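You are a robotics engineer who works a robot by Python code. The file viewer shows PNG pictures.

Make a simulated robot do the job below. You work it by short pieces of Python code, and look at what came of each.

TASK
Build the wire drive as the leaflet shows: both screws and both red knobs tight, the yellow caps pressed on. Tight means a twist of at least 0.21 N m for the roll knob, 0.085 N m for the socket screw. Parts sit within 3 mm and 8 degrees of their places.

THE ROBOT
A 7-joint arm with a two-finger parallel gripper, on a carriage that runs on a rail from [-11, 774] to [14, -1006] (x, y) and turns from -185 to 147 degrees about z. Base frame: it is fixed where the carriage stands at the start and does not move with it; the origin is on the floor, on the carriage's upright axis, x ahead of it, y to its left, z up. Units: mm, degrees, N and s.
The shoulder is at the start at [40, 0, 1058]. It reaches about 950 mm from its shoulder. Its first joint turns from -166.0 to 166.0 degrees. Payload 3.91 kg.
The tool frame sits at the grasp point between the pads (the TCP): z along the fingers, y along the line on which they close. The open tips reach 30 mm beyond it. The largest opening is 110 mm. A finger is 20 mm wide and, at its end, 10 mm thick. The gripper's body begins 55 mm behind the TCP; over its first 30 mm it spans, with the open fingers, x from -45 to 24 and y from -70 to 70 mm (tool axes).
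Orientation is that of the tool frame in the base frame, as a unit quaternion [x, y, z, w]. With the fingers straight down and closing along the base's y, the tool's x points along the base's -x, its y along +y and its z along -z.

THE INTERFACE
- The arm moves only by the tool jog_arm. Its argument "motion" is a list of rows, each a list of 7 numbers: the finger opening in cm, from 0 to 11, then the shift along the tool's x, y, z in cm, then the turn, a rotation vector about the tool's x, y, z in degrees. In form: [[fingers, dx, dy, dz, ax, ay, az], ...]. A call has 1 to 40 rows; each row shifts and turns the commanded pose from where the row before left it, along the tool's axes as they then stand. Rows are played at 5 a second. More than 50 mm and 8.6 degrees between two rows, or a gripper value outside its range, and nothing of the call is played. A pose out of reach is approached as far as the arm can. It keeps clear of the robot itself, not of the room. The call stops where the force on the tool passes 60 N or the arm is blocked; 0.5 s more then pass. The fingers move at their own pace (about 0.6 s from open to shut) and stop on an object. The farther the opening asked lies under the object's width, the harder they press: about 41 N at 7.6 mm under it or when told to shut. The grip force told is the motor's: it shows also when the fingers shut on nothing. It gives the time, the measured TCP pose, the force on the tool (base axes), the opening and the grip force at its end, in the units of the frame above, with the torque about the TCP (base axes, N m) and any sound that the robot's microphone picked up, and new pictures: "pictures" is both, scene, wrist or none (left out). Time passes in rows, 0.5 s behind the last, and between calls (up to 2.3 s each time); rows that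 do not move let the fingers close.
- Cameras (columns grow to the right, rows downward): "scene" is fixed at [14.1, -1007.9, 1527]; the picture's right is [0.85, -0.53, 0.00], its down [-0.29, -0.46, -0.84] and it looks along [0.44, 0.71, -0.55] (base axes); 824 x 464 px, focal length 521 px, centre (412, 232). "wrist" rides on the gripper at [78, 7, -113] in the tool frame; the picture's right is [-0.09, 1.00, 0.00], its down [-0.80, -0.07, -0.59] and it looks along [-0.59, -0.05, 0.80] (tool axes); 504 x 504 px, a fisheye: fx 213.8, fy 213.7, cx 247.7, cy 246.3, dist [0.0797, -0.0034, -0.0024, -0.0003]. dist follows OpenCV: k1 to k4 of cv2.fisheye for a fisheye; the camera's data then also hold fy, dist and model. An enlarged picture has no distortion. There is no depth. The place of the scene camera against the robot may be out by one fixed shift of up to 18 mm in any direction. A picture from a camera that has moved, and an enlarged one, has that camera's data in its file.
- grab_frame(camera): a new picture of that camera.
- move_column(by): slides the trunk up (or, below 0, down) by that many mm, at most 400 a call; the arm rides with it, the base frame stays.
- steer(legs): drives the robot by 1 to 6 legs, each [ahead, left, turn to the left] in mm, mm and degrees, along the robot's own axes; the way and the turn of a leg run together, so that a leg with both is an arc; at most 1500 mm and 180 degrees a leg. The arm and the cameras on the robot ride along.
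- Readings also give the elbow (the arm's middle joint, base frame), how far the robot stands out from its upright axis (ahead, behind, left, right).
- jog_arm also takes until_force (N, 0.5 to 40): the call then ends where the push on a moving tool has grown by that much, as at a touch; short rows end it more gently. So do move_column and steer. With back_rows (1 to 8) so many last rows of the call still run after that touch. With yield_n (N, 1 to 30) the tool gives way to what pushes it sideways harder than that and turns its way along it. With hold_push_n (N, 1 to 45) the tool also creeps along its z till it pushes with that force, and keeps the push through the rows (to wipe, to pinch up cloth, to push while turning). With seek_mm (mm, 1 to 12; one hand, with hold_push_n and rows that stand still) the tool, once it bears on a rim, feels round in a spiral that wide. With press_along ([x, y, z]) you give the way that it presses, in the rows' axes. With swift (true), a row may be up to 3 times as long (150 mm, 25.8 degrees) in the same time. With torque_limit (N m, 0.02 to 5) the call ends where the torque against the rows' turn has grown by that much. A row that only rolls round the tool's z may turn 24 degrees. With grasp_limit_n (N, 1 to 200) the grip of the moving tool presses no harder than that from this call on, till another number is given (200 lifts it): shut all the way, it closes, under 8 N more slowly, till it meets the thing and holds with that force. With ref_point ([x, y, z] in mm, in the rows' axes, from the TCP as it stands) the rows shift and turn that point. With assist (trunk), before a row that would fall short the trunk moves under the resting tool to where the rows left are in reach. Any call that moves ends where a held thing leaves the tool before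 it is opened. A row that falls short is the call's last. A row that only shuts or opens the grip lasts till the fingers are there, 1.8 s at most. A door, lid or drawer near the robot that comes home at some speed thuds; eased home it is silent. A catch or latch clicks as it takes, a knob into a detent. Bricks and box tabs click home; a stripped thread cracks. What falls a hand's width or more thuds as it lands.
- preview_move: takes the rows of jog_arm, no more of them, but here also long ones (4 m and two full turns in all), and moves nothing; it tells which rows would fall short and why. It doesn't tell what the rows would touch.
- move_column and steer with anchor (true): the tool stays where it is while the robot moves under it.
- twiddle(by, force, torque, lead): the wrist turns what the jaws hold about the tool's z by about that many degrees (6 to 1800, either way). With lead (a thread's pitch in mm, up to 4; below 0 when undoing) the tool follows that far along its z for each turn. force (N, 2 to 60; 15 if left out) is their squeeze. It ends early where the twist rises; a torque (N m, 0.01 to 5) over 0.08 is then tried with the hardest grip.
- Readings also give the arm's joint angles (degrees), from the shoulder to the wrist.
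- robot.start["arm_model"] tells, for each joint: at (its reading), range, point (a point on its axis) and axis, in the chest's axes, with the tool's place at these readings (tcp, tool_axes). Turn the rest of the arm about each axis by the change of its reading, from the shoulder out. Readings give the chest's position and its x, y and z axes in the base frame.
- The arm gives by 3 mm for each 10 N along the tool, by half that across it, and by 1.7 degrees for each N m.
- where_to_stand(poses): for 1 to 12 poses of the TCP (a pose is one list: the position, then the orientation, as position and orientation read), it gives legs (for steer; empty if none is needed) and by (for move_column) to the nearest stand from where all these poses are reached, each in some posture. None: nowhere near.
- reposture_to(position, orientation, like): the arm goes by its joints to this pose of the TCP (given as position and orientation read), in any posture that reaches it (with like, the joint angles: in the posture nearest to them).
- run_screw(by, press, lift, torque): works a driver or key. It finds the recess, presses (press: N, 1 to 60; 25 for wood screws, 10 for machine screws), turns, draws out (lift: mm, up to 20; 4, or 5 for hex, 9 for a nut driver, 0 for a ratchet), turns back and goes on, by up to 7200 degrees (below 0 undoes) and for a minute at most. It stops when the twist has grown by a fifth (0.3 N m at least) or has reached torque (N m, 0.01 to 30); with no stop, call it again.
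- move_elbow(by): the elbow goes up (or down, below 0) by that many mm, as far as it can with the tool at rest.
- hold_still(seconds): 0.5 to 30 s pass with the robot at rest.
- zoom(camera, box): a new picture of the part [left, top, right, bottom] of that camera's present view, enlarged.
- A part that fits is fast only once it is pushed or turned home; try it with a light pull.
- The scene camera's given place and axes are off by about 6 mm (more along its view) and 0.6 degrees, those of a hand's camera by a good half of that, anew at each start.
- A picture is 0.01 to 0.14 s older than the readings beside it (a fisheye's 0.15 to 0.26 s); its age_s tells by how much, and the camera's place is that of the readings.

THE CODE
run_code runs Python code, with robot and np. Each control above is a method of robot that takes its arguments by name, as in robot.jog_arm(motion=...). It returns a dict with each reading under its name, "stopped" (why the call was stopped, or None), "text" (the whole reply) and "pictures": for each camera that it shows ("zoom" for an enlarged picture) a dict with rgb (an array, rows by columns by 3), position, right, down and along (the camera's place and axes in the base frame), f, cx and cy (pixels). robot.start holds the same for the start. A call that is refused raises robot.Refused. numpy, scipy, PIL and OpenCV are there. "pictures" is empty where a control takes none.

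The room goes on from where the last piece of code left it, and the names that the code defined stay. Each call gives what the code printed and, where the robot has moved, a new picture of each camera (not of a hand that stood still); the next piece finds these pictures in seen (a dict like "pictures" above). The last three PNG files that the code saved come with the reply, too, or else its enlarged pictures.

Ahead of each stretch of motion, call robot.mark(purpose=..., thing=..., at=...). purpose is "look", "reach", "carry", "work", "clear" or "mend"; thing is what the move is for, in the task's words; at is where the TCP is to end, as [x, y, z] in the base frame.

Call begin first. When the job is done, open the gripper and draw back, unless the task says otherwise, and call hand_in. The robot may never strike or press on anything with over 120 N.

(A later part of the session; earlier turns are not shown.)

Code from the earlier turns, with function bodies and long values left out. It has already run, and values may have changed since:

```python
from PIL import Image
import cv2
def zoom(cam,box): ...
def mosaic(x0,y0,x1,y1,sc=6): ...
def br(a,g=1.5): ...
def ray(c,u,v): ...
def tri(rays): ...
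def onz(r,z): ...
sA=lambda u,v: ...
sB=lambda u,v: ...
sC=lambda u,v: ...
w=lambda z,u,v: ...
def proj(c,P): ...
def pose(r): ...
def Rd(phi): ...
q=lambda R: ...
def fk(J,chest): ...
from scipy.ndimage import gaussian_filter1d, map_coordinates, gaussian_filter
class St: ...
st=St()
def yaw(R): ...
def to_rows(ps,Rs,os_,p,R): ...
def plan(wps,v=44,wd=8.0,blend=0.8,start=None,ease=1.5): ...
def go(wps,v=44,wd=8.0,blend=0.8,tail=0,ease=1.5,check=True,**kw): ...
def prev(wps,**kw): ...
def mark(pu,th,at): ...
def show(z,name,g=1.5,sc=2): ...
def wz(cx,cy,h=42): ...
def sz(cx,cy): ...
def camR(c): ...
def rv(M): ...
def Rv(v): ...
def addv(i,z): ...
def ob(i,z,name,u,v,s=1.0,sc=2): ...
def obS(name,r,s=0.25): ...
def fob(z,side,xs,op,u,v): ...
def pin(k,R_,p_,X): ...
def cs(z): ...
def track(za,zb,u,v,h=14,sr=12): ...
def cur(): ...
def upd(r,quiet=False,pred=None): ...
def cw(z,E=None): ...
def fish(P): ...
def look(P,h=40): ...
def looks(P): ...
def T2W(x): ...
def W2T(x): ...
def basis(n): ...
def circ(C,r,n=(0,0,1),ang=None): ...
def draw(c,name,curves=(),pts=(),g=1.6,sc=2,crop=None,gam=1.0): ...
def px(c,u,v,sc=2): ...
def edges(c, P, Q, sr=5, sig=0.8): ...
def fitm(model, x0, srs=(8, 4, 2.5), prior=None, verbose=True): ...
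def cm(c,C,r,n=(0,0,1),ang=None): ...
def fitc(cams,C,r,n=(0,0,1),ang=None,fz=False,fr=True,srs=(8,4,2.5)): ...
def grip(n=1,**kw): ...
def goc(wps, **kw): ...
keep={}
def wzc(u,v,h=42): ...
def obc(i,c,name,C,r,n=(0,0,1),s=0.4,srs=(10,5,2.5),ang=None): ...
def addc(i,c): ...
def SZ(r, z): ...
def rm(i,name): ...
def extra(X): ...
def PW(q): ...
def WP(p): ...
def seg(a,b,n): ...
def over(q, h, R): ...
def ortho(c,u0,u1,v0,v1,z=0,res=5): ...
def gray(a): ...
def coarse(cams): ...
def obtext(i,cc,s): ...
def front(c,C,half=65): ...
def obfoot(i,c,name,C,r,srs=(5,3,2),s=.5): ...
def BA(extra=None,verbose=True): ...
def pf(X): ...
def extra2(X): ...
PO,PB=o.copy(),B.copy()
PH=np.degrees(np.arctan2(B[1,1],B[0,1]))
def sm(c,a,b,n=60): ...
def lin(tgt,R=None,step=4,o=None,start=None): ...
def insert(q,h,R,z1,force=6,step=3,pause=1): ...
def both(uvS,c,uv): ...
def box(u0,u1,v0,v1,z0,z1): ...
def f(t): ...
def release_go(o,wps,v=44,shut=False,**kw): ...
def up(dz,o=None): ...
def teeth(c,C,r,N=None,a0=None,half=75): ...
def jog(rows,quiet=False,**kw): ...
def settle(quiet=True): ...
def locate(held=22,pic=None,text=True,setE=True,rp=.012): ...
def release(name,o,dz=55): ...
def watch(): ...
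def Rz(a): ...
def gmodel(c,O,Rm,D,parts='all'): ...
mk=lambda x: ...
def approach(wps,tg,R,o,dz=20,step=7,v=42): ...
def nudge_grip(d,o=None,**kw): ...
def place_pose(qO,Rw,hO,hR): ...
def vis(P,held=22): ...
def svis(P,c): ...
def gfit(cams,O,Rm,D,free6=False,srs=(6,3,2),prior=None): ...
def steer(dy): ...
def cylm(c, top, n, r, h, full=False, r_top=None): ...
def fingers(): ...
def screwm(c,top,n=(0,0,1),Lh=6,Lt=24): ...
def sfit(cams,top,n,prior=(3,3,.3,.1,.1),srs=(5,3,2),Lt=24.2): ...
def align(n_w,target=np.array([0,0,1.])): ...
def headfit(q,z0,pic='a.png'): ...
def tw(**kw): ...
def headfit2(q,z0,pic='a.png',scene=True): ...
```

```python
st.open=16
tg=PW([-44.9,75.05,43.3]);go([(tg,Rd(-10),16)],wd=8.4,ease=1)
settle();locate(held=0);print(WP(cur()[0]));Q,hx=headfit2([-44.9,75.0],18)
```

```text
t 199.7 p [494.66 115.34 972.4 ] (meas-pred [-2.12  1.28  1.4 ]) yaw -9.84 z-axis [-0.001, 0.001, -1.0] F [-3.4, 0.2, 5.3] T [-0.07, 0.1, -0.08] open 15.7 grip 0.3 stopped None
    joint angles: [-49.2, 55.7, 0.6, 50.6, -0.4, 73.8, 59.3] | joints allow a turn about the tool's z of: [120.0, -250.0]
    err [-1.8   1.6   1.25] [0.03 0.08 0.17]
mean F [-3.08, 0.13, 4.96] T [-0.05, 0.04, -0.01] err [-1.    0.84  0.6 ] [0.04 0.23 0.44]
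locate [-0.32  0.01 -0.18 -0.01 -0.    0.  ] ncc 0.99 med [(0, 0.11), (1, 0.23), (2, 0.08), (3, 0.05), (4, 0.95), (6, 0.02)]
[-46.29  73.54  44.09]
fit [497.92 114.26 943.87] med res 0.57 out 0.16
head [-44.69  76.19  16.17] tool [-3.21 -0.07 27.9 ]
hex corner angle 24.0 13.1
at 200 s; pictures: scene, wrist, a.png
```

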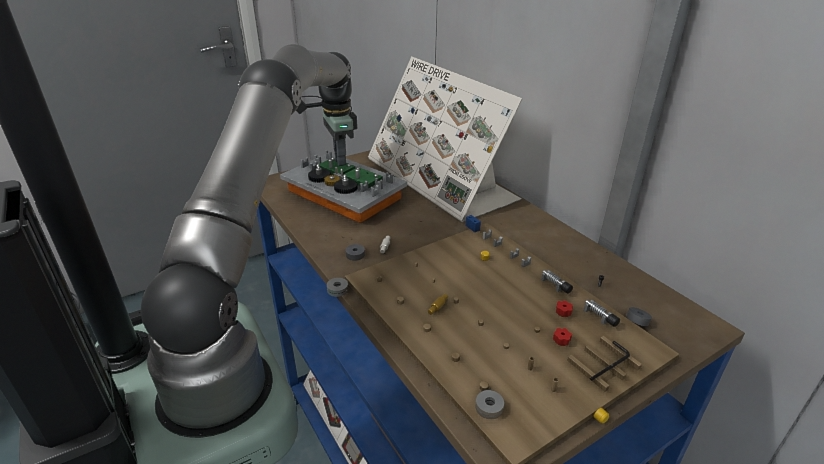

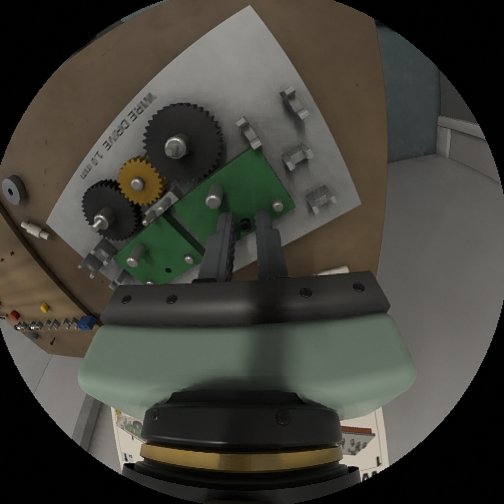

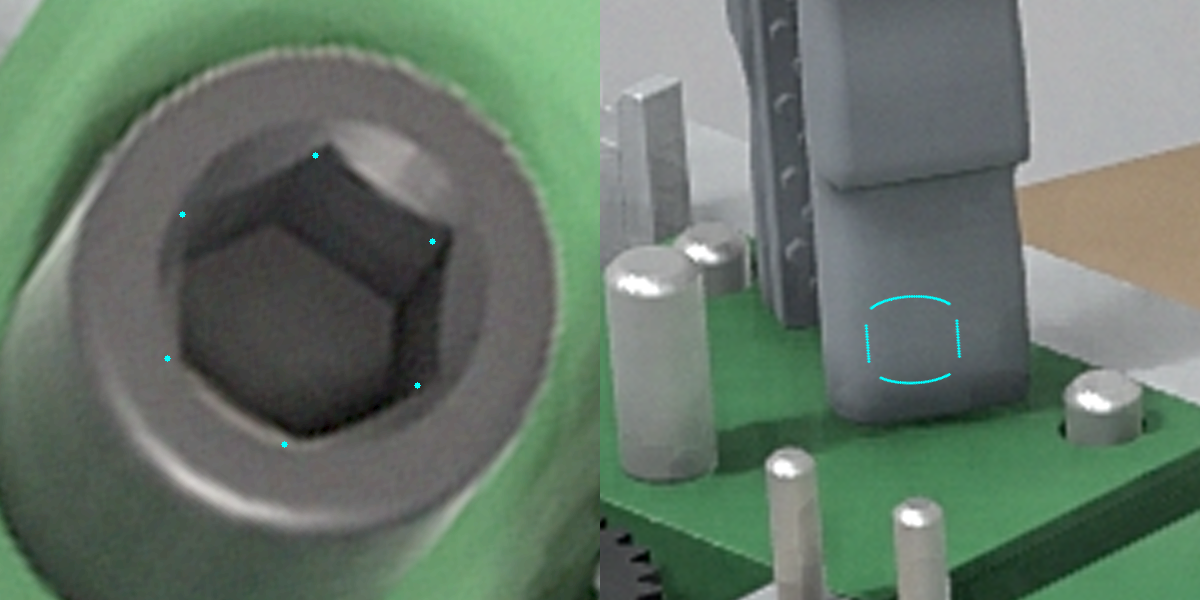

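```python
TIP=32.1
tg=PW([-44.9,75.05,45.4]);d=tg-cur()[0]
# the arm is held back by the contact, so part of the shift is already commanded
d=d+np.array([-3.08*.15,0,4.96*.3])*np.array([1,1,1])
jog(lin(cur()[0]+d,Rd(-10),3));settle();locate(held=0);print(WP(cur()[0]))
```

```text
t 201.1 p [496.94 114.27 974.3 ] (meas-pred [ 1.16  0.39 -0.53]) yaw -10.38 z-axis [-0.001, -0.004, -1.0] F [0.6, 0.4, -0.1] T [0.0, -0.02, 0.05] open 15.7 grip 0.0 stopped None
    joint angles: [-49.1, 56.0, 0.4, 49.7, -0.5, 74.5, 59.6] | joints allow a turn about the tool's z of: [120.0, -250.0]
    err [-0.4  1.5  0.1] [-0.22  0.29  0.06]
mean F [-0.23, 0.25, -0.18] T [0.01, 0.0, 0.02] err [-0.59  1.22  0.25] [-0.2   0.28  0.05]
locate [ 0.45 -0.64 -1.61  0.   -0.01  0.  ] ncc 0.97 med [(0, 0.1), (1, 0.23), (2, 0.24), (3, 0.09), (4, 0.55), (6, 0.03)]
[-44.16  75.66  44.93]
at 202 s; pictures: scene, wrist, 445_zoom.png, 446_zoom.png, 447_zoom.png
```

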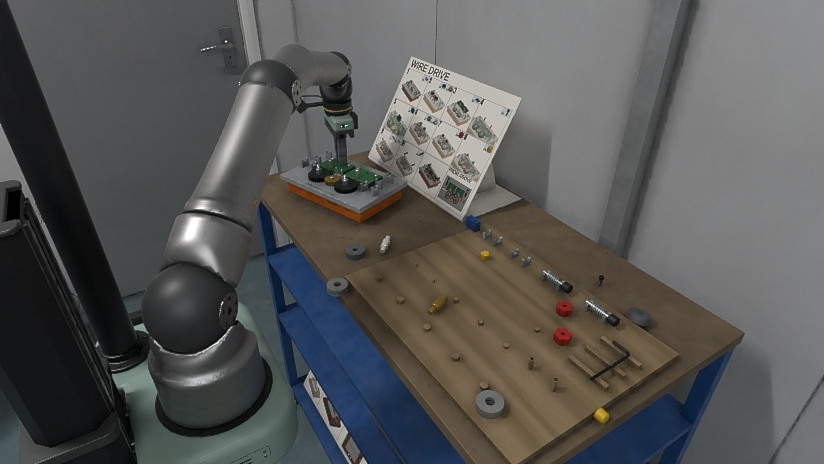

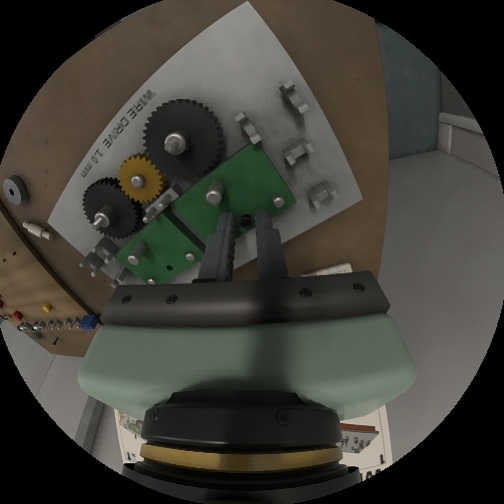

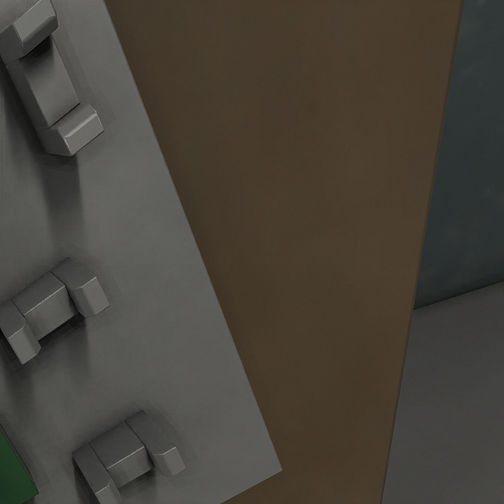

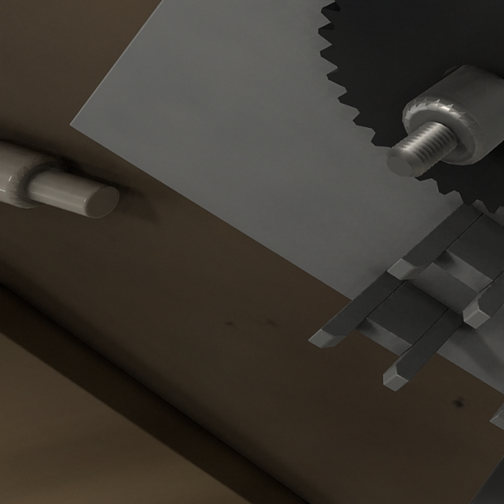

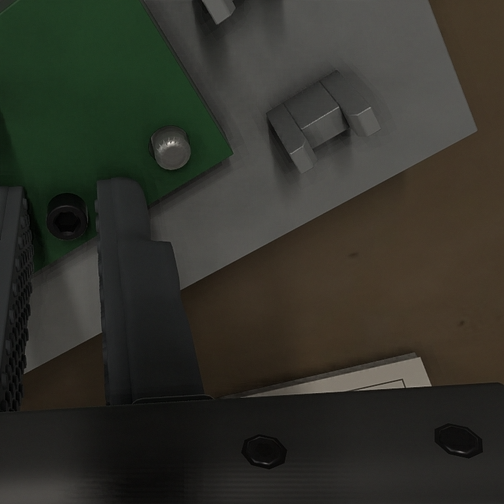

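```python
d=cur()[1].T@(PB@[-.55,-.45,.1])
nudge_grip(d,16,grasp_limit_n=200)
def torq(n=3):
    T=[];F=[]
    for i in range(n):
        r=robot.hold_still(seconds=0.5);T.append(r['wrist_torque'][2]);F.append(r['mean force'])
    upd(r,True);print('Tz',T,'F',np.mean(F,0),'yaw %.2f'%yaw(cur()[1]));return T
def hexa(q,z):
    c=look(PW([q[0],q[1],z]),24)
    x=fitm(lambda x:[cm(c,x-[0,0,.3],4.72,ang=front(c,x,50)+180),cm(c,x-[0,0,5.9],4.7,ang=front(c,x,40))],PW([q[0],q[1],z]),srs=(8,4,2),prior=[20,20,1e-3],verbose=False);Q=WP(x)
    O=ortho(c,Q[0]-5,Q[0]+5,Q[1]-5,Q[1]+5,Q[2]-.3,50)[::-1];return np.ascontiguousarray(np.clip(255*(O/255*2.6)**.7,0,255).astype(np.uint8))
Ha=hexa([-44.9,75],18.06)
r=jog([[0,0,0,0,0,0,2.5]]*30,torque_limit=0.15);torq(2)
locate(held=0);Hb=hexa([-44.9,75],18.06);Image.fromarray(np.hstack([Ha,Hb])).save('a.png')
```

```text
t 202.6 p [497.28 114.98 974.43] (meas-pred [0.29 1.04 1.7 ]) yaw -10.39 z-axis [0.001, -0.004, -1.0] F [2.0, 0.9, -0.7] T [0.0, -0.03, 0.04] open 8.6 grip 41.2 stopped None
    mean force: [1.62, 1.45, -0.43] | joint angles: [-49.2, 55.9, 0.4, 49.8, -0.5, 74.4, 59.7] | joints allow a turn about the tool's z of: [120.0, -250.0]
    err [0.02 1.66 0.37] [-0.19  0.18  0.05]
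t 210.1 p [497.3  114.07 973.  ] (meas-pred None) yaw -61.95 z-axis [-0.005, -0.005, -1.0] F [0.8, 0.0, -0.5] T [-0.03, 0.02, -0.02] open 8.5 grip 41.3 stopped stopped in row 22: the torque grew by the amount asked; the commanded pose is now the measured one
    joint angles: [-52.9, 56.2, -8.9, 49.8, 7.8, 74.8, 107.6] | joints allow a turn about the tool's z of: [70.0, -300.0] | stopped in row 22: the torque grew by the amount asked; the commanded pose is now the measured one
    err [0. 0. 0.] [0. 0. 0.]
Tz [0.01, 0.01] F [0.07 0.   0.1 ] yaw -61.89
locate [ 0.39 -0.04 -0.44  0.01  0.    0.01] ncc 0.99 med [(0, 0.13), (1, 0.23), (2, 0.15), (3, 0.09), (6, 0.05)]
at 211 s; pictures: scene, wrist, a.png
```

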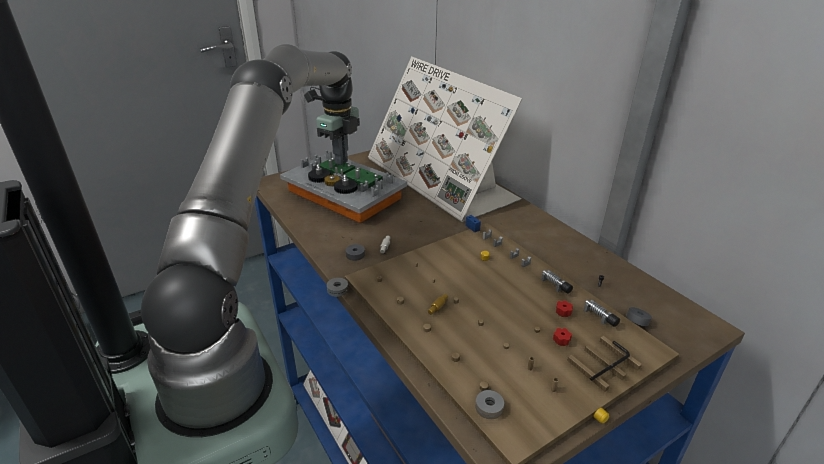

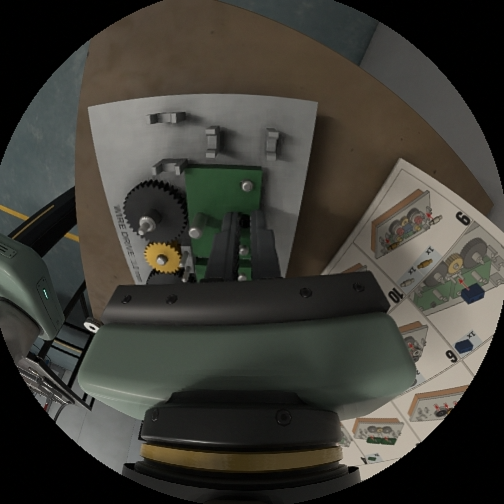

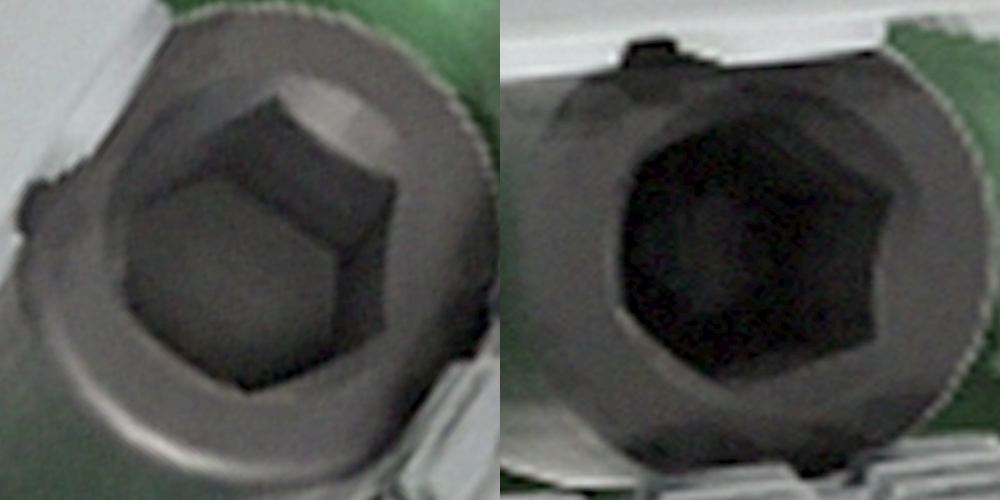

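```python
Ts_=[]
for i in range(5):
    r=jog([[0,0,0,0,0,0,1.5]],quiet=True);Ts_.append(r['wrist_torque'][2]);print(r['wrist_torque'],r['wrist_force'],'%.2f'%yaw(cur()[1]))
torq(3)
Hc=hexa([-44.9,75],18.06);Image.fromarray(np.hstack([Hb,Hc])).save('a.png')
```

```text
[0.0, 0.01, 0.16] [0.3, 0.3, -0.3] -63.07
[0.04, 0.03, 0.17] [0.2, -0.3, -0.7] -64.40
[0.01, 0.01, 0.14] [0.2, 0.0, 0.8] -66.08
[0.06, -0.03, 0.11] [-0.4, -0.3, 1.5] -67.45
[0.06, -0.03, 0.11] [-1.1, 0.5, 0.8] -68.78
Tz [0.11, 0.07, 0.09] F [-0.16  0.1   0.36] yaw -69.20
at 215 s; pictures: scene, wrist, a.png
```

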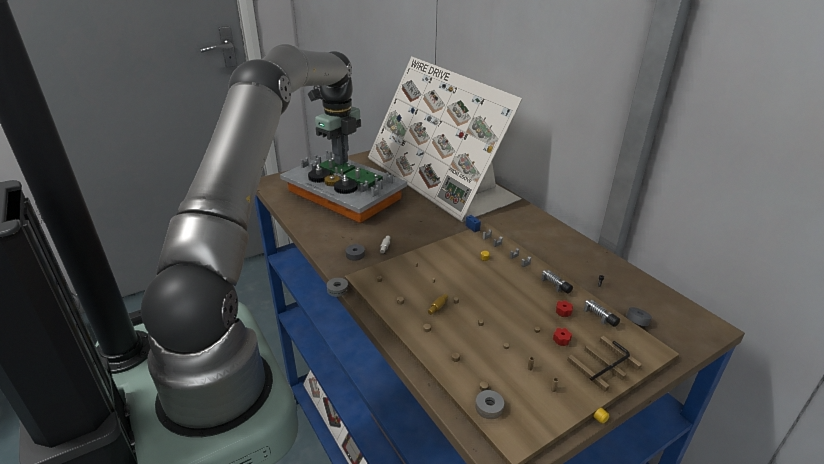

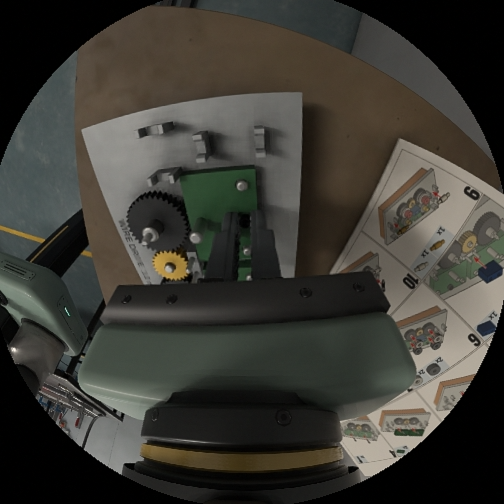

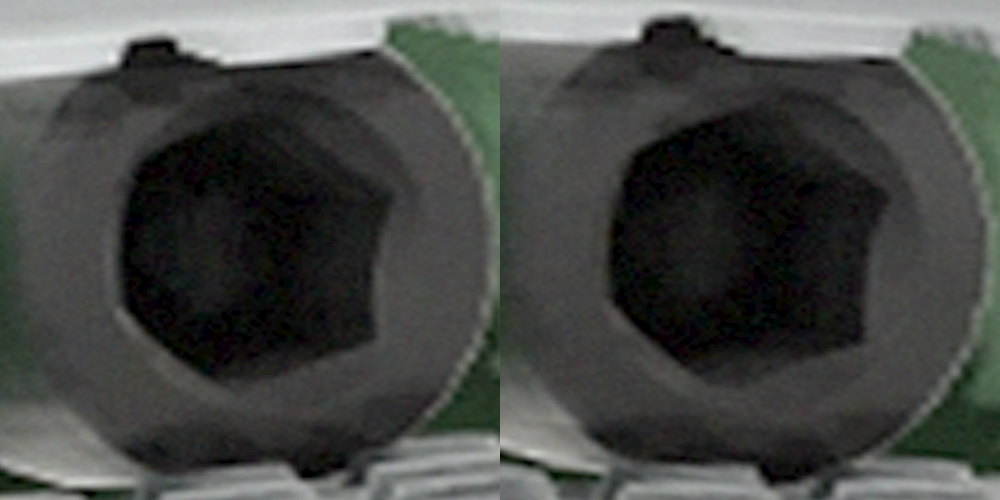

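```python
release('socket screw',17)
S2=np.array([742.0,-524.0,902.9]);Ts=S2+[0,0,27.1];p,R=cur()
mark('reach','socket screw',Ts)
rows=approach([(p+[0,0,48],R,17),([600,-280,1020],Rd(0),24)],Ts+[0,0,1],Rd(10),24,dz=18,step=6)
print(robot.preview_move(motion=rows)['text'])
jog(rows);settle()
c=look(S2-[0,0,8],26);ss=looks(S2)
def standfit(c,S0):
    x=fitm(lambda x:screwm(c,x[:3])+[cm(c,x[:3]-[0,0,5.9],4.7,ang=front(c,x[:3],50))],S0,srs=(16,8,3),prior=[20,20,1e-3]);print(W2T(x));return x
x=standfit(c,S2)
draw(c,'a.png',[m[1] for m in screwm(c,x)],g=2,gam=.8,crop=(150,200,850,850));draw(ss,'b.png',fingers()+[m[1] for m in screwm(ss,x)],sc=4,crop=(1300,550,2050,1300),g=2,gam=.8)
```

```text
every row is in reach
t 220.6 p [ 742.04 -525.29  930.59] (meas-pred [ 0.04 -1.33 -0.42]) yaw 10.04 z-axis [0.0, 0.002, -1.0] F [0.3, 0.1, 0.6] T [-0.03, -0.03, -0.01] open 23.6 grip 0.1 stopped None
    joint angles: [9.6, 61.4, 0.7, 45.9, -0.6, 72.8, -19.2] | joints allow a turn about the tool's z of: [210.0, -170.0]
    err [ 2.4 -0.6 -1.6] [0.27 0.06 0.3 ]
mean F [0.25, -0.05, 0.08] T [-0.02, 0.03, 0.0] err [ 2.52 -0.55 -1.38] [0.27 0.04 0.3 ]
fit [ 741.71 -524.74  902.9 ] med res 0.35 out 0.14
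[ 0.34  0.55 27.83]
at 221 s; pictures: scene, wrist, a.png, b.png
```

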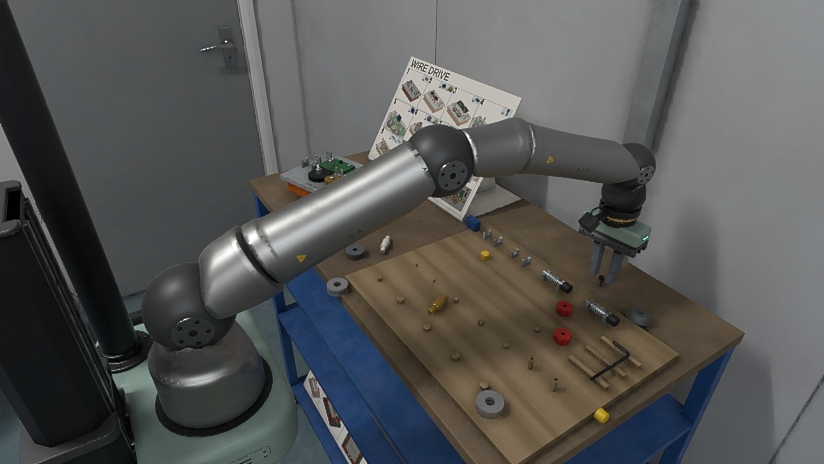

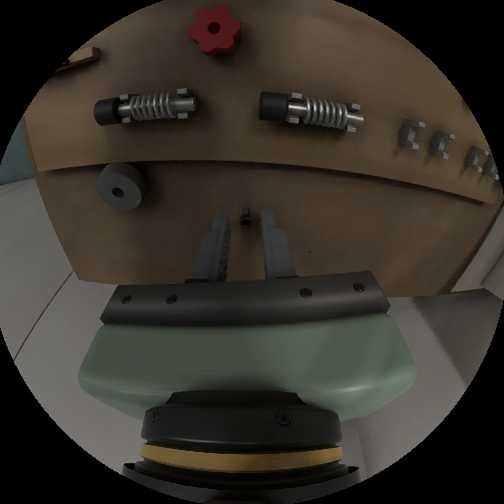

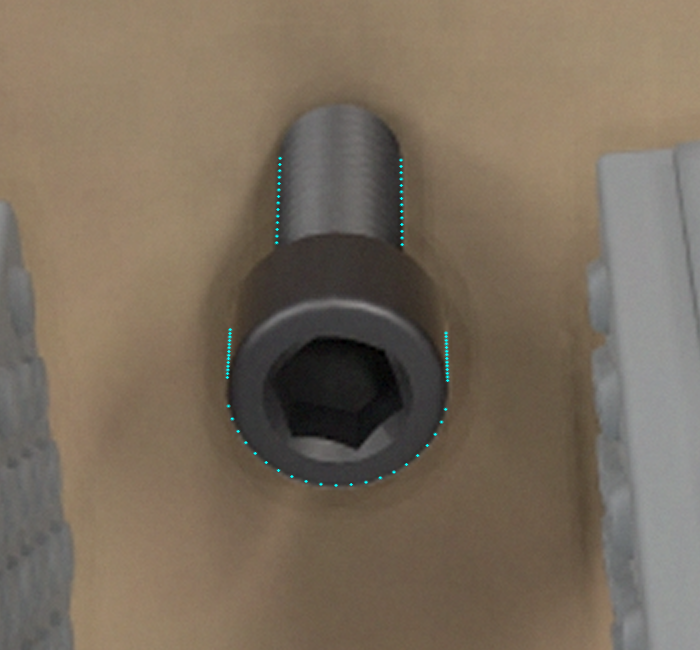

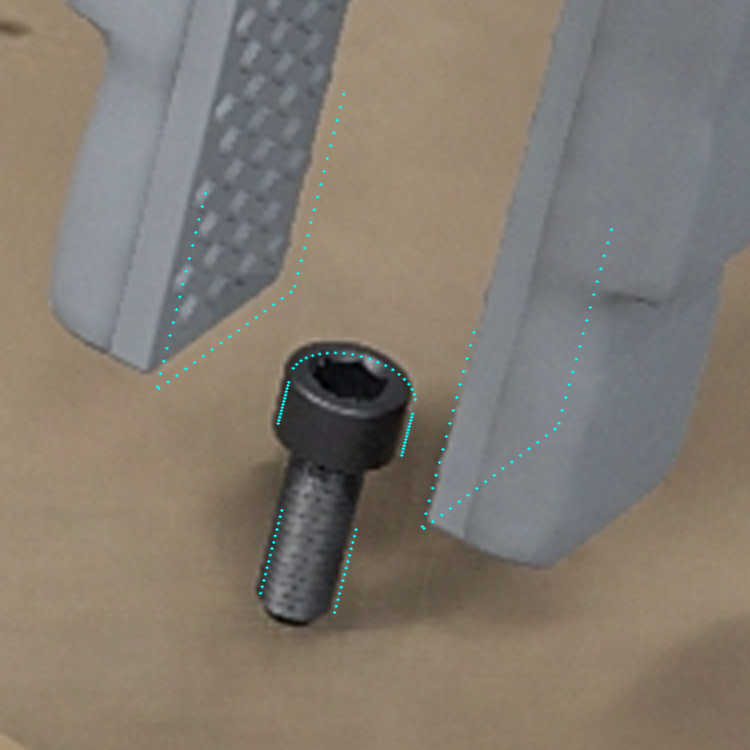

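```python
keep['proll2b']=wzc(121,187,36);keep['spr2b']=wzc(146,106,58);keep['knob1c']=wzc(214,34,34)
jog([[1.4,.03,.06,.06,0,0,0]],quiet=True);settle()
c=look(S2-[0,0,8],26);x=standfit(c,T2W([0,0,27.2]))
draw(c,'a.png',[m[1] for m in screwm(c,x)],g=2,gam=.8,crop=(150,200,850,850))
```

```text
mean F [-0.27, 0.27, 0.11] T [0.0, -0.01, 0.02] err [ 1.29 -0.38 -1.45] [0.21 0.07 0.26]
fit [ 741.17 -524.63  902.88] med res 0.45 out 0.11
[-0.46 -0.13 27.2 ]
at 222 s; pictures: scene, wrist, a.png
```

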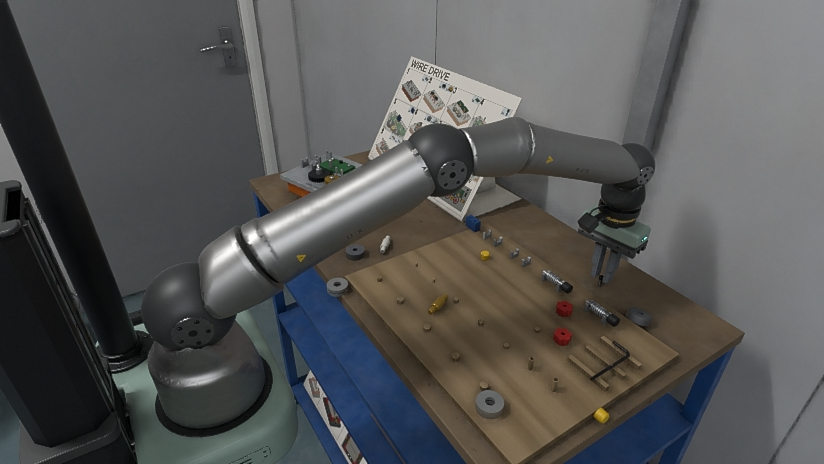

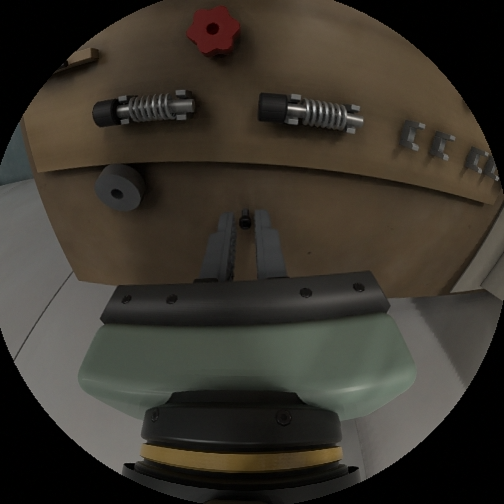

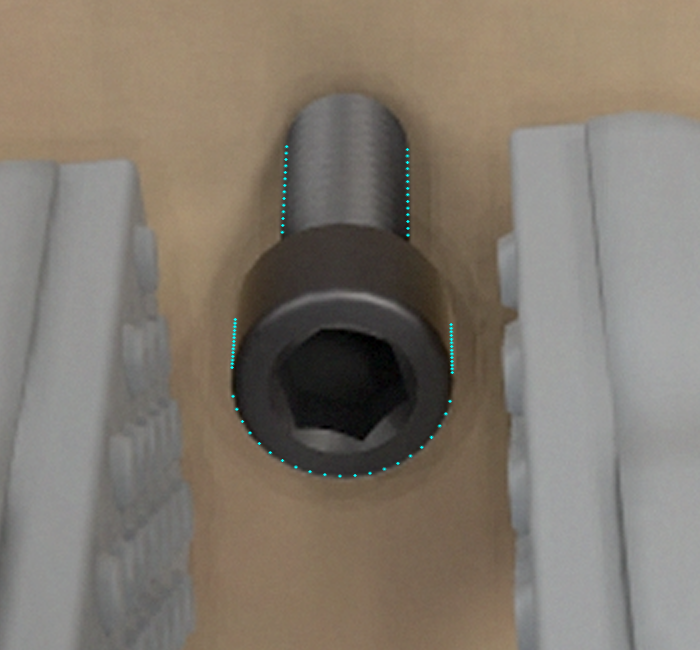

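```python
grip(2)
c=look(T2W([0,0,40]),26);t_,n_,cv=sfit([c],T2W([-.4,-.13,27.1]),-cur()[1][:,2],prior=(3,3,.01,.1,.1));p,R=cur();ns=R.T@n_;hs=W2T(t_-24.2*n_);print(W2T(t_),ns,hs)
Rs=Rd(PH);Rs=align(Rs@ns)@Rs
qS=[45.2,75.6];pt=over(qS+[12+4.5],hs,Rs)
mark('carry','socket screw',pt-[0,0,18])
rows,o=plan([(p+[0,0,45],R,0),([600,-270,1030],Rd(16),0),(pt+[0,-25,42],Rs,0),(pt+[0,0,28],Rs,0),(pt,Rs,0)],ease=2.5)
jog(rows);settle();locate(held=0)
c=look(T2W([0,0,44]),26);ss=looks(T2W([0,0,47]));p,R=cur()
t_,n_,cv=sfit([c,ss],T2W(hs+24.2*ns),R@ns);print(W2T(t_),n_,W2T(t_-24.2*n_),WP(t_-24.2*n_))
a0=front(c,PW([45,75,12]),0)[0]
Hh,rh=fitc([c],PW([45.2,75.6,12]),3.42,ang=a0+np.arange(-100,101,5.),srs=(12,5,3),fr=False);print(WP(Hh))
Hs,rh=fitc([ss],Hh,3.28,srs=(3,2));print(WP(Hs))
draw(c,'a.png',cv[0]+[circ(Hh,3.42)],g=2,gam=.8,crop=(250,280,750,860));draw(ss,'b.png',cv[1]+[circ(Hh,3.28)],sc=4,crop=(1450,750,1850,1100),g=2,gam=.8)
```

```text
t 222.9 p [ 740.59 -524.62  930.04] (meas-pred [-0.15 -0.02 -0.07]) yaw 10.00 z-axis [0.0, 0.001, -1.0] F [0.7, 0.1, 0.2] T [0.03, 0.01, 0.01] open 7.7 grip 40.9 stopped None
    mean force: [0.14, 0.07, 0.46] | joint angles: [9.5, 61.2, 0.7, 46.4, -0.6, 72.4, -19.1] | joints allow a turn about the tool's z of: [210.0, -170.0]
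    err [ 1.28 -0.43 -1.56] [0.21 0.07 0.26]
fit [0.51 0.08 0.   0.01 0.  ] med res 0.35 out 0.10
[-0.91 -0.14 27.1 ] [-0.01  0.   -1.  ] [-0.61 -0.14 51.3 ]
t 226.9 p [528.14  30.12 994.58] (meas-pred [ 1.04  0.79 -0.96]) yaw 19.90 z-axis [0.015, 0.004, -1.0] F [-0.8, -0.6, -0.3] T [-0.01, 0.02, 0.01] open 7.7 grip 41.4 stopped None
    joint angles: [-38.8, 46.4, 7.1, 64.8, -5.9, 68.3, 25.8] | joints allow a turn about the tool's z of: [170.0, -220.0]
    err [-0.02 -0.83 -0.19] [ 0.19 -0.13 -0.02]
mean F [-0.23, -0.15, -0.02] T [0.0, 0.01, 0.03] err [-0.1  -0.79 -0.16] [ 0.17 -0.1  -0.01]
locate [-1.21  0.43 -0.46  0.02  0.    0.01] ncc 0.98 med [(0, 0.18), (1, 0.2), (3, 1.47), (4, 0.18), (5, 0.25), (6, 0.17), (7, 0.52)]
fit [ 0.56  0.16 -0.98 -0.02 -0.01] med res 0.16 out 0.07
[-1.48 -0.19 28.09] [-0.03 -0.01  1.  ] [-1.83 -0.11 52.29] [44.02 77.17 14.16]
fit [528.33  29.41 939.7    3.42] med res 0.27 out 0.07
[45.43 75.46 12.  ]
fit [528.54  29.62 939.7    3.24] med res 0.05 out 0.00
[45.31 75.73 12.  ]
at 227 s; pictures: scene, wrist, a.png, b.png
```

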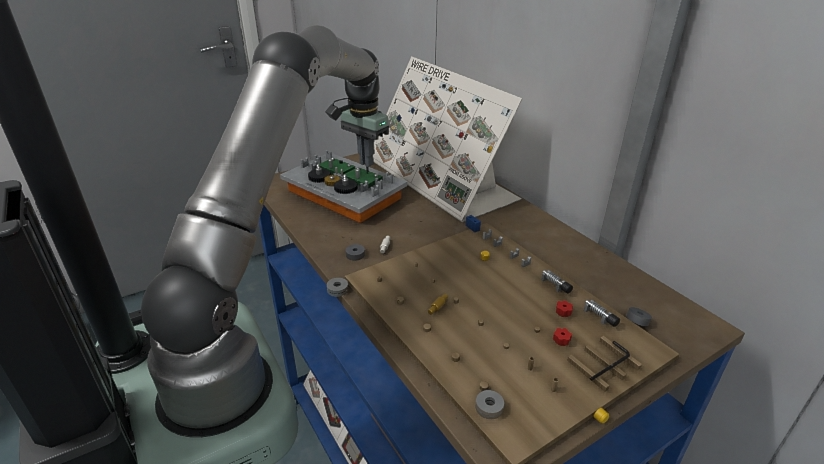

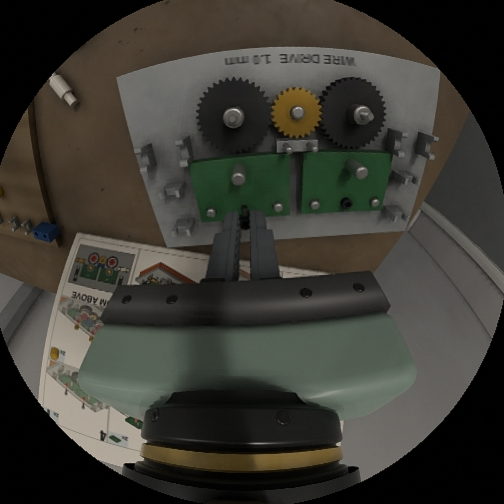

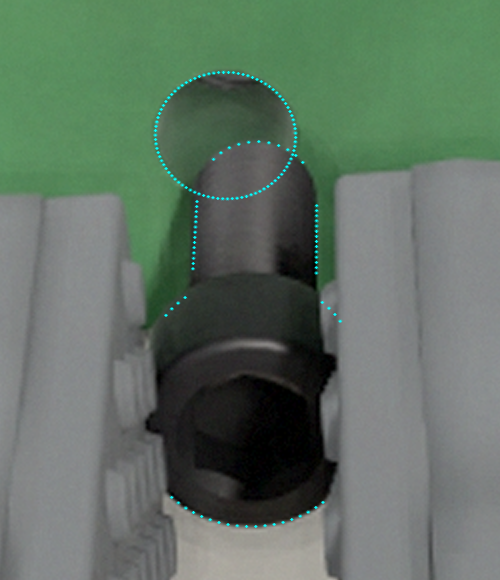

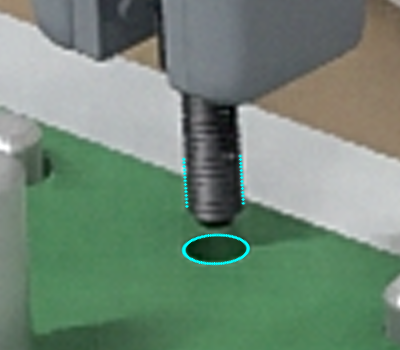

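```python
hs=W2T(t_-24.2*n_);ns=R.T@n_;Rs=align(n_)@R;qS=[45.35,75.5]
jog(lin(over(qS+[14],hs,Rs),Rs,1.5),quiet=True);settle();locate(held=0)
c=look(T2W([0,0,44]),26);ss=looks(T2W([0,0,47]));p,R=cur()
t_,n_,cv=sfit([c,ss],T2W(hs+24.2*ns),R@ns);print(W2T(t_),n_,W2T(t_-24.2*n_),WP(t_-24.2*n_))
Hh,rh=fitc([c],PW([45.4,75.5,12]),3.42,ang=a0+np.arange(-80,81,5.),srs=(5,3),fr=False);print(WP(Hh))
draw(c,'a.png',cv[0]+[circ(Hh,3.42)],g=2,gam=.8,crop=(250,280,750,860));draw(ss,'b.png',cv[1]+[circ(Hh,3.28)],sc=4,crop=(1450,750,1850,1100),g=2,gam=.8)
```

```text
mean F [-0.34, -0.2, -0.25] T [-0.01, 0.03, -0.01] err [-0.   -1.1   0.35] [ 0.12 -0.07  0.53]
locate [-0.46  0.83 -0.32  0.02  0.    0.01] ncc 0.97 med [(0, 0.15), (1, 0.15), (3, 1.06), (4, 0.1), (5, 0.14), (6, 0.17), (7, 0.77)]
fit [ 0.02  0.01 -0.03 -0.    0.  ] med res 0.13 out 0.07
[-1.5  -0.18 28.12] [0. 0. 1.] [-1.85 -0.11 52.32] [45.37 76.1  14.46]
fit [528.32  29.51 939.7    3.42] med res 0.22 out 0.03
[45.34 75.49 12.  ]
at 229 s; pictures: scene, wrist, a.png, b.png
```

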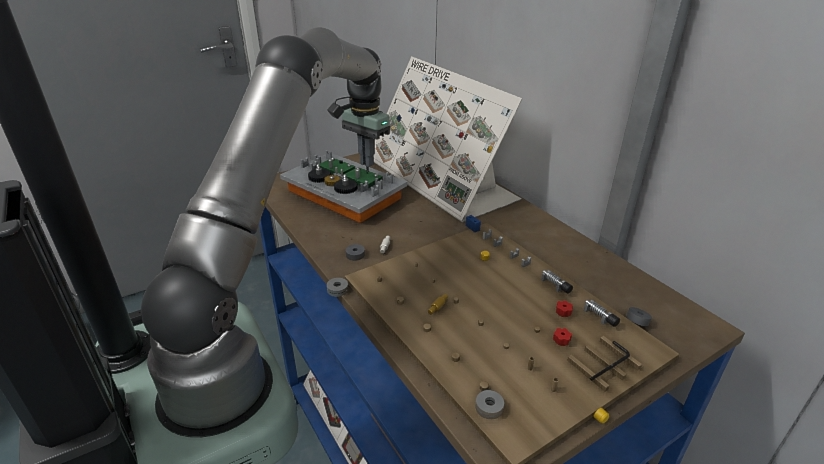

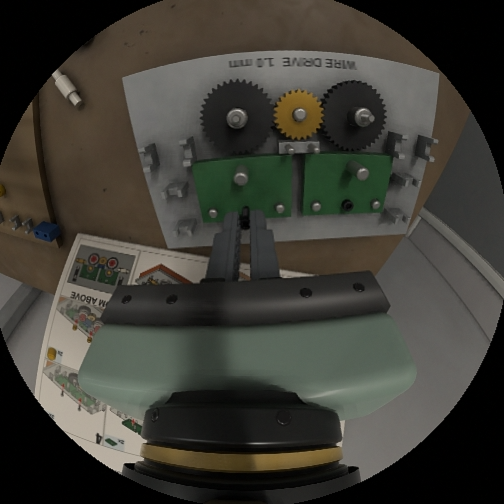

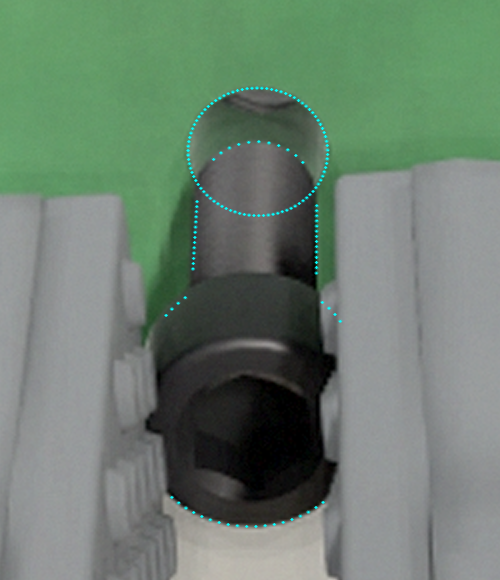

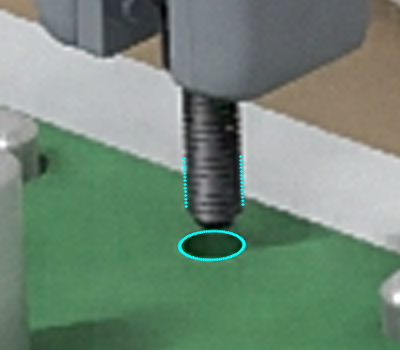

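```python
insert([45.28,75.55],hs,align(n_)@R,-2.2,force=4,step=2,pause=1)
settle();locate(held=0);print(WP(T2W(hs)));p,R=cur()
c=look(T2W([0,0,36]),26);ss=looks(T2W([0,0,35]))
draw(c,'a.png',[m[1] for m in screwm(c,T2W(hs+24.2*ns),R@ns)]+[circ(Hh,3.42)],g=2,gam=.8,crop=(250,230,750,860))
```

```text
t 231.1 p [526.81  29.69 978.27] (meas-pred [-0.84  0.43  0.85]) yaw 20.41 z-axis [-0.013, -0.007, -1.0] F [-0.5, 1.5, 1.6] T [0.02, -0.03, -0.01] open 7.7 grip 40.7 stopped None
    joint angles: [-38.5, 48.2, 7.4, 64.2, -5.7, 68.8, 25.0] | joints allow a turn about the tool's z of: [170.0, -220.0]
    err [-1.54  0.3   0.73] [ 0.19 -0.06  0.48]
held at [44.86 75.21 -1.74]
mean F [0.18, 1.75, 1.36] T [0.08, -0.01, -0.01] err [-1.51  0.32  0.77] [ 0.2  -0.04  0.49]
locate [ 0.11 -0.38 -0.47  0.01  0.01  0.03] ncc 0.99 med [(0, 0.2), (1, 0.21), (3, 1.68), (4, 0.22), (5, 0.59), (6, 0.1), (7, 0.07)]
[45.02 75.02 -1.94]
at 232 s; pictures: scene, wrist, a.png
```

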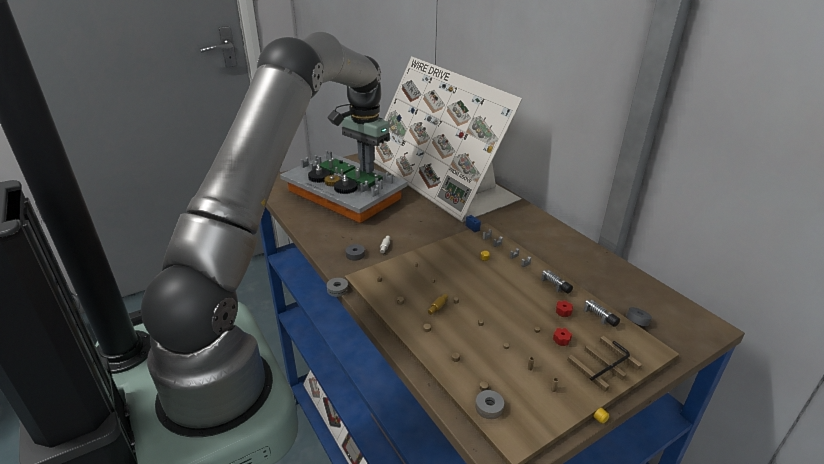

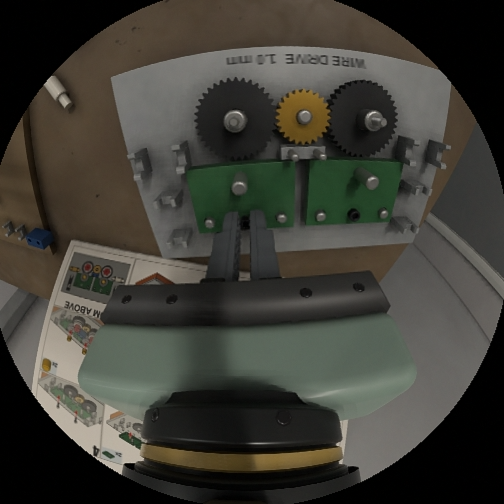

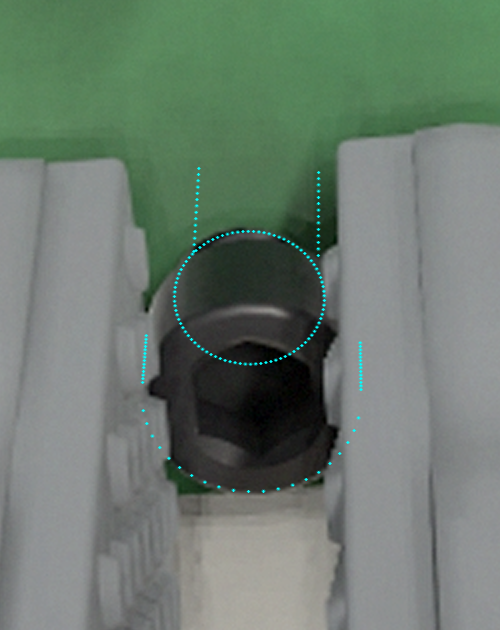

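```python
tg=PW([45.1,75.45,49.5]);mark('work','socket screw',tg-[0,0,4.3])
st.open=16;jog([[1.6,0,0,0,0,0,0]]+lin(tg+[0,0,.3],Rd(PH),3),quiet=True)
settle();locate(held=0);print(WP(cur()[0]))
d=tg-cur()[0];print(d)
if np.linalg.norm(d)>.5: jog(lin(tg,Rd(PH),3),quiet=True)
tw(by=1680,lead=1.0,force=35,torque=0.12)
settle();locate(held=0);print(WP(cur()[0]));Q,hx=headfit2([45.1,75.4],18)
```

```text
mean F [-0.25, 0.26, 0.0] T [0.02, -0.03, 0.03] err [-1.1  -0.49 -0.61] [-0.07 -0.02  0.3 ]
locate [ 0.23 -0.36  0.02  0.02  0.01  0.01] ncc 0.99 med [(0, 0.23), (1, 0.19), (3, 1.83), (4, 0.26), (5, 0.45), (6, 0.1), (7, 0.39)]
[45.85 75.59 49.17]
[-0.39  0.65  0.33]
t 298.6 p [528.32  29.75 974.99] (meas-pred None) yaw -130.84 z-axis [-0.001, 0.005, -1.0] F [0.8, 0.5, -0.6] T [-0.01, 0.0, 0.01] open 15.7 grip 0.0 stopped None
    mean force: [0.18, -0.26, -0.17] | joint angles: [-55.3, 49.6, -24.7, 65.6, 20.3, 68.6, 161.8] | fingers rolled: 1230.0 | strokes: 8
mean F [0.49, -0.08, -0.38] T [-0.02, 0.03, -0.01] err [-0.   -0.   -0.05] [-0.  0. -0.]
locate [ 0.38  0.05 -0.03 -0.   -0.02 -0.01] ncc 0.73 med [(0, 0.46), (2, 0.7), (5, 0.51), (6, 1.17), (7, 0.28)]
[45.21 75.94 47.24]
fit [528.24  29.57 946.25] med res 0.26 out 0.08
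head [45.26 75.43 18.55] tool [-0.56 -0.11 28.69]
hex corner angle 57.1 29.4
at 299 s; pictures: scene, wrist, a.png
```

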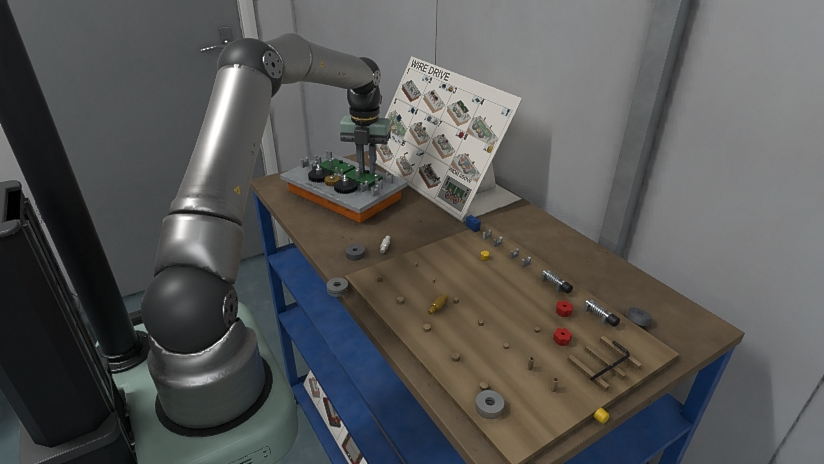

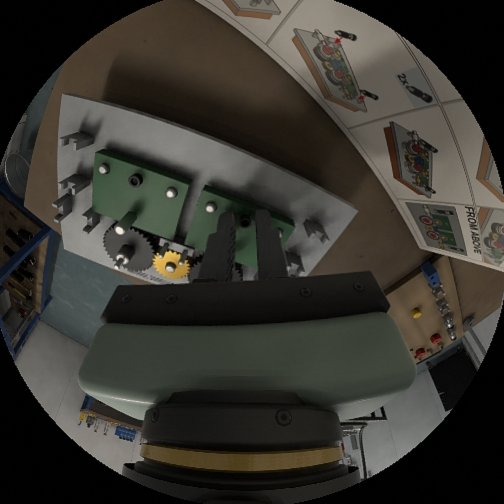

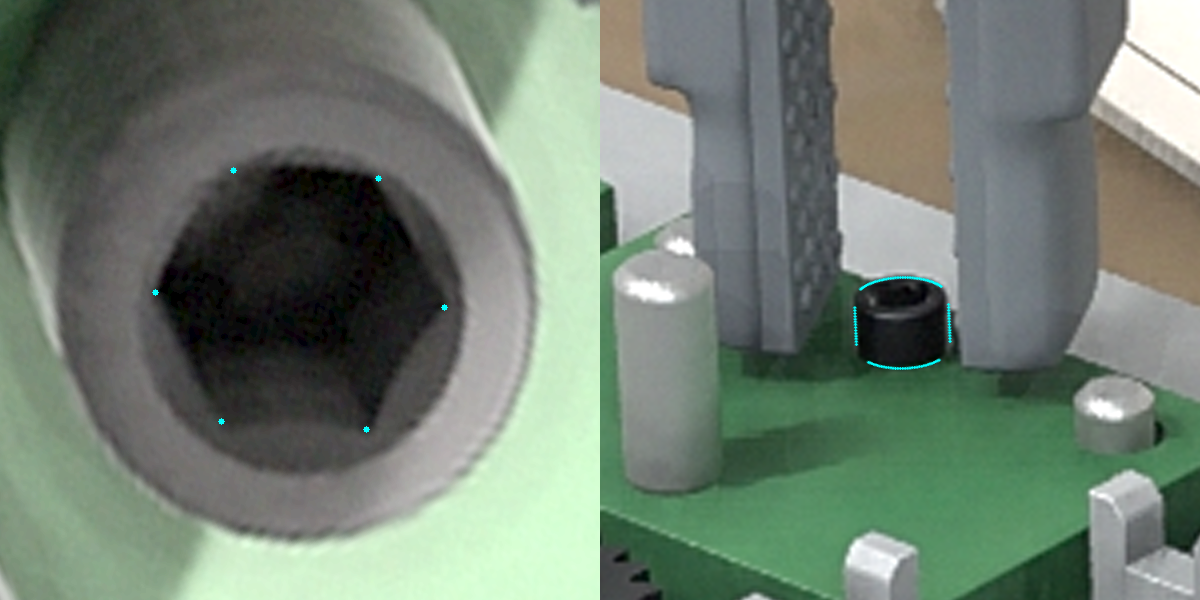

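```python
def roll(deg,o,step=22):
    n=int(np.ceil(abs(deg)/step));return [[o/10,0,0,0,0,0,deg/n]]*n
jog(lin(PW([45.2,75.45,46.0]),None,3,o=16)+roll(-260,16),quiet=True)
settle();locate(held=0);print(WP(cur()[0]),st.r['joint angles'])
tg=PW([45.2,75.45,45.7]);d=cur()[1].T@(tg-cur()[0]);print(d)
nudge_grip(d,16,grasp_limit_n=200)
r=jog(roll(264,0,12),torque_limit=0.11)
locate(held=0);print(WP(cur()[0]));Ha=hexa([45.2,75.45],18.1);Image.fromarray(Ha).save('a.png')
```

```text
mean F [-0.33, -0.15, 0.25] T [0.03, -0.01, 0.04] err [-0.66 -0.67 -0.16] [-0.21  0.11 -0.2 ]
locate [ 0.31 -0.64 -0.37  0.   -0.    0.02] ncc 0.82 med [(1, 0.27), (4, 0.84), (5, 0.92), (6, 0.2), (7, 0.28)]
[46.14 74.67 45.54] [-27.2, 50.7, 29.2, 65.5, -23.7, 69.5, -73.6]
[-0.64 -1.04 -0.16]
t 303.7 p [526.23  30.3  974.71] (meas-pred [-2.01  0.67  1.31]) yaw 128.97 z-axis [-0.005, -0.0, -1.0] F [-2.1, -2.0, -0.4] T [-0.02, 0.01, -0.01] open 8.8 grip 41.3 stopped None
    mean force: [-1.59, -1.05, 0.14] | joint angles: [-27.4, 50.9, 29.2, 65.1, -23.7, 69.7, -73.6] | joints allow a turn about the tool's z of: [280.0, -110.0]
    err [-2.04 -0.43  0.78] [-0.27  0.23 -0.19]
t 308.5 p [526.18  30.54 974.34] (meas-pred None) yaw -112.99 z-axis [0.002, 0.004, -1.0] F [0.3, -0.5, 0.0] T [-0.1, -0.01, -0.08] open 7.4 grip 41.1 stopped stopped in row 21: the torque grew by the amount asked; the commanded pose is now the measured one
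    joint angles: [-53.8, 49.3, -21.6, 65.5, 17.5, 68.0, 145.5] | joints allow a turn about the tool's z of: [30.0, -350.0] | stopped in row 21: the torque grew by the amount asked; the commanded pose is now the measured one
    err [0. 0. 0.] [0. 0. 0.]
locate [ 2.36  0.66 -0.83 -0.01 -0.01 -0.02] ncc 0.98 med [(0, 0.31), (1, 0.29), (5, 5.02), (6, 0.23), (7, 0.44)]
[43.83 76.28 45.81]
at 309 s; pictures: scene, wrist, a.png
```

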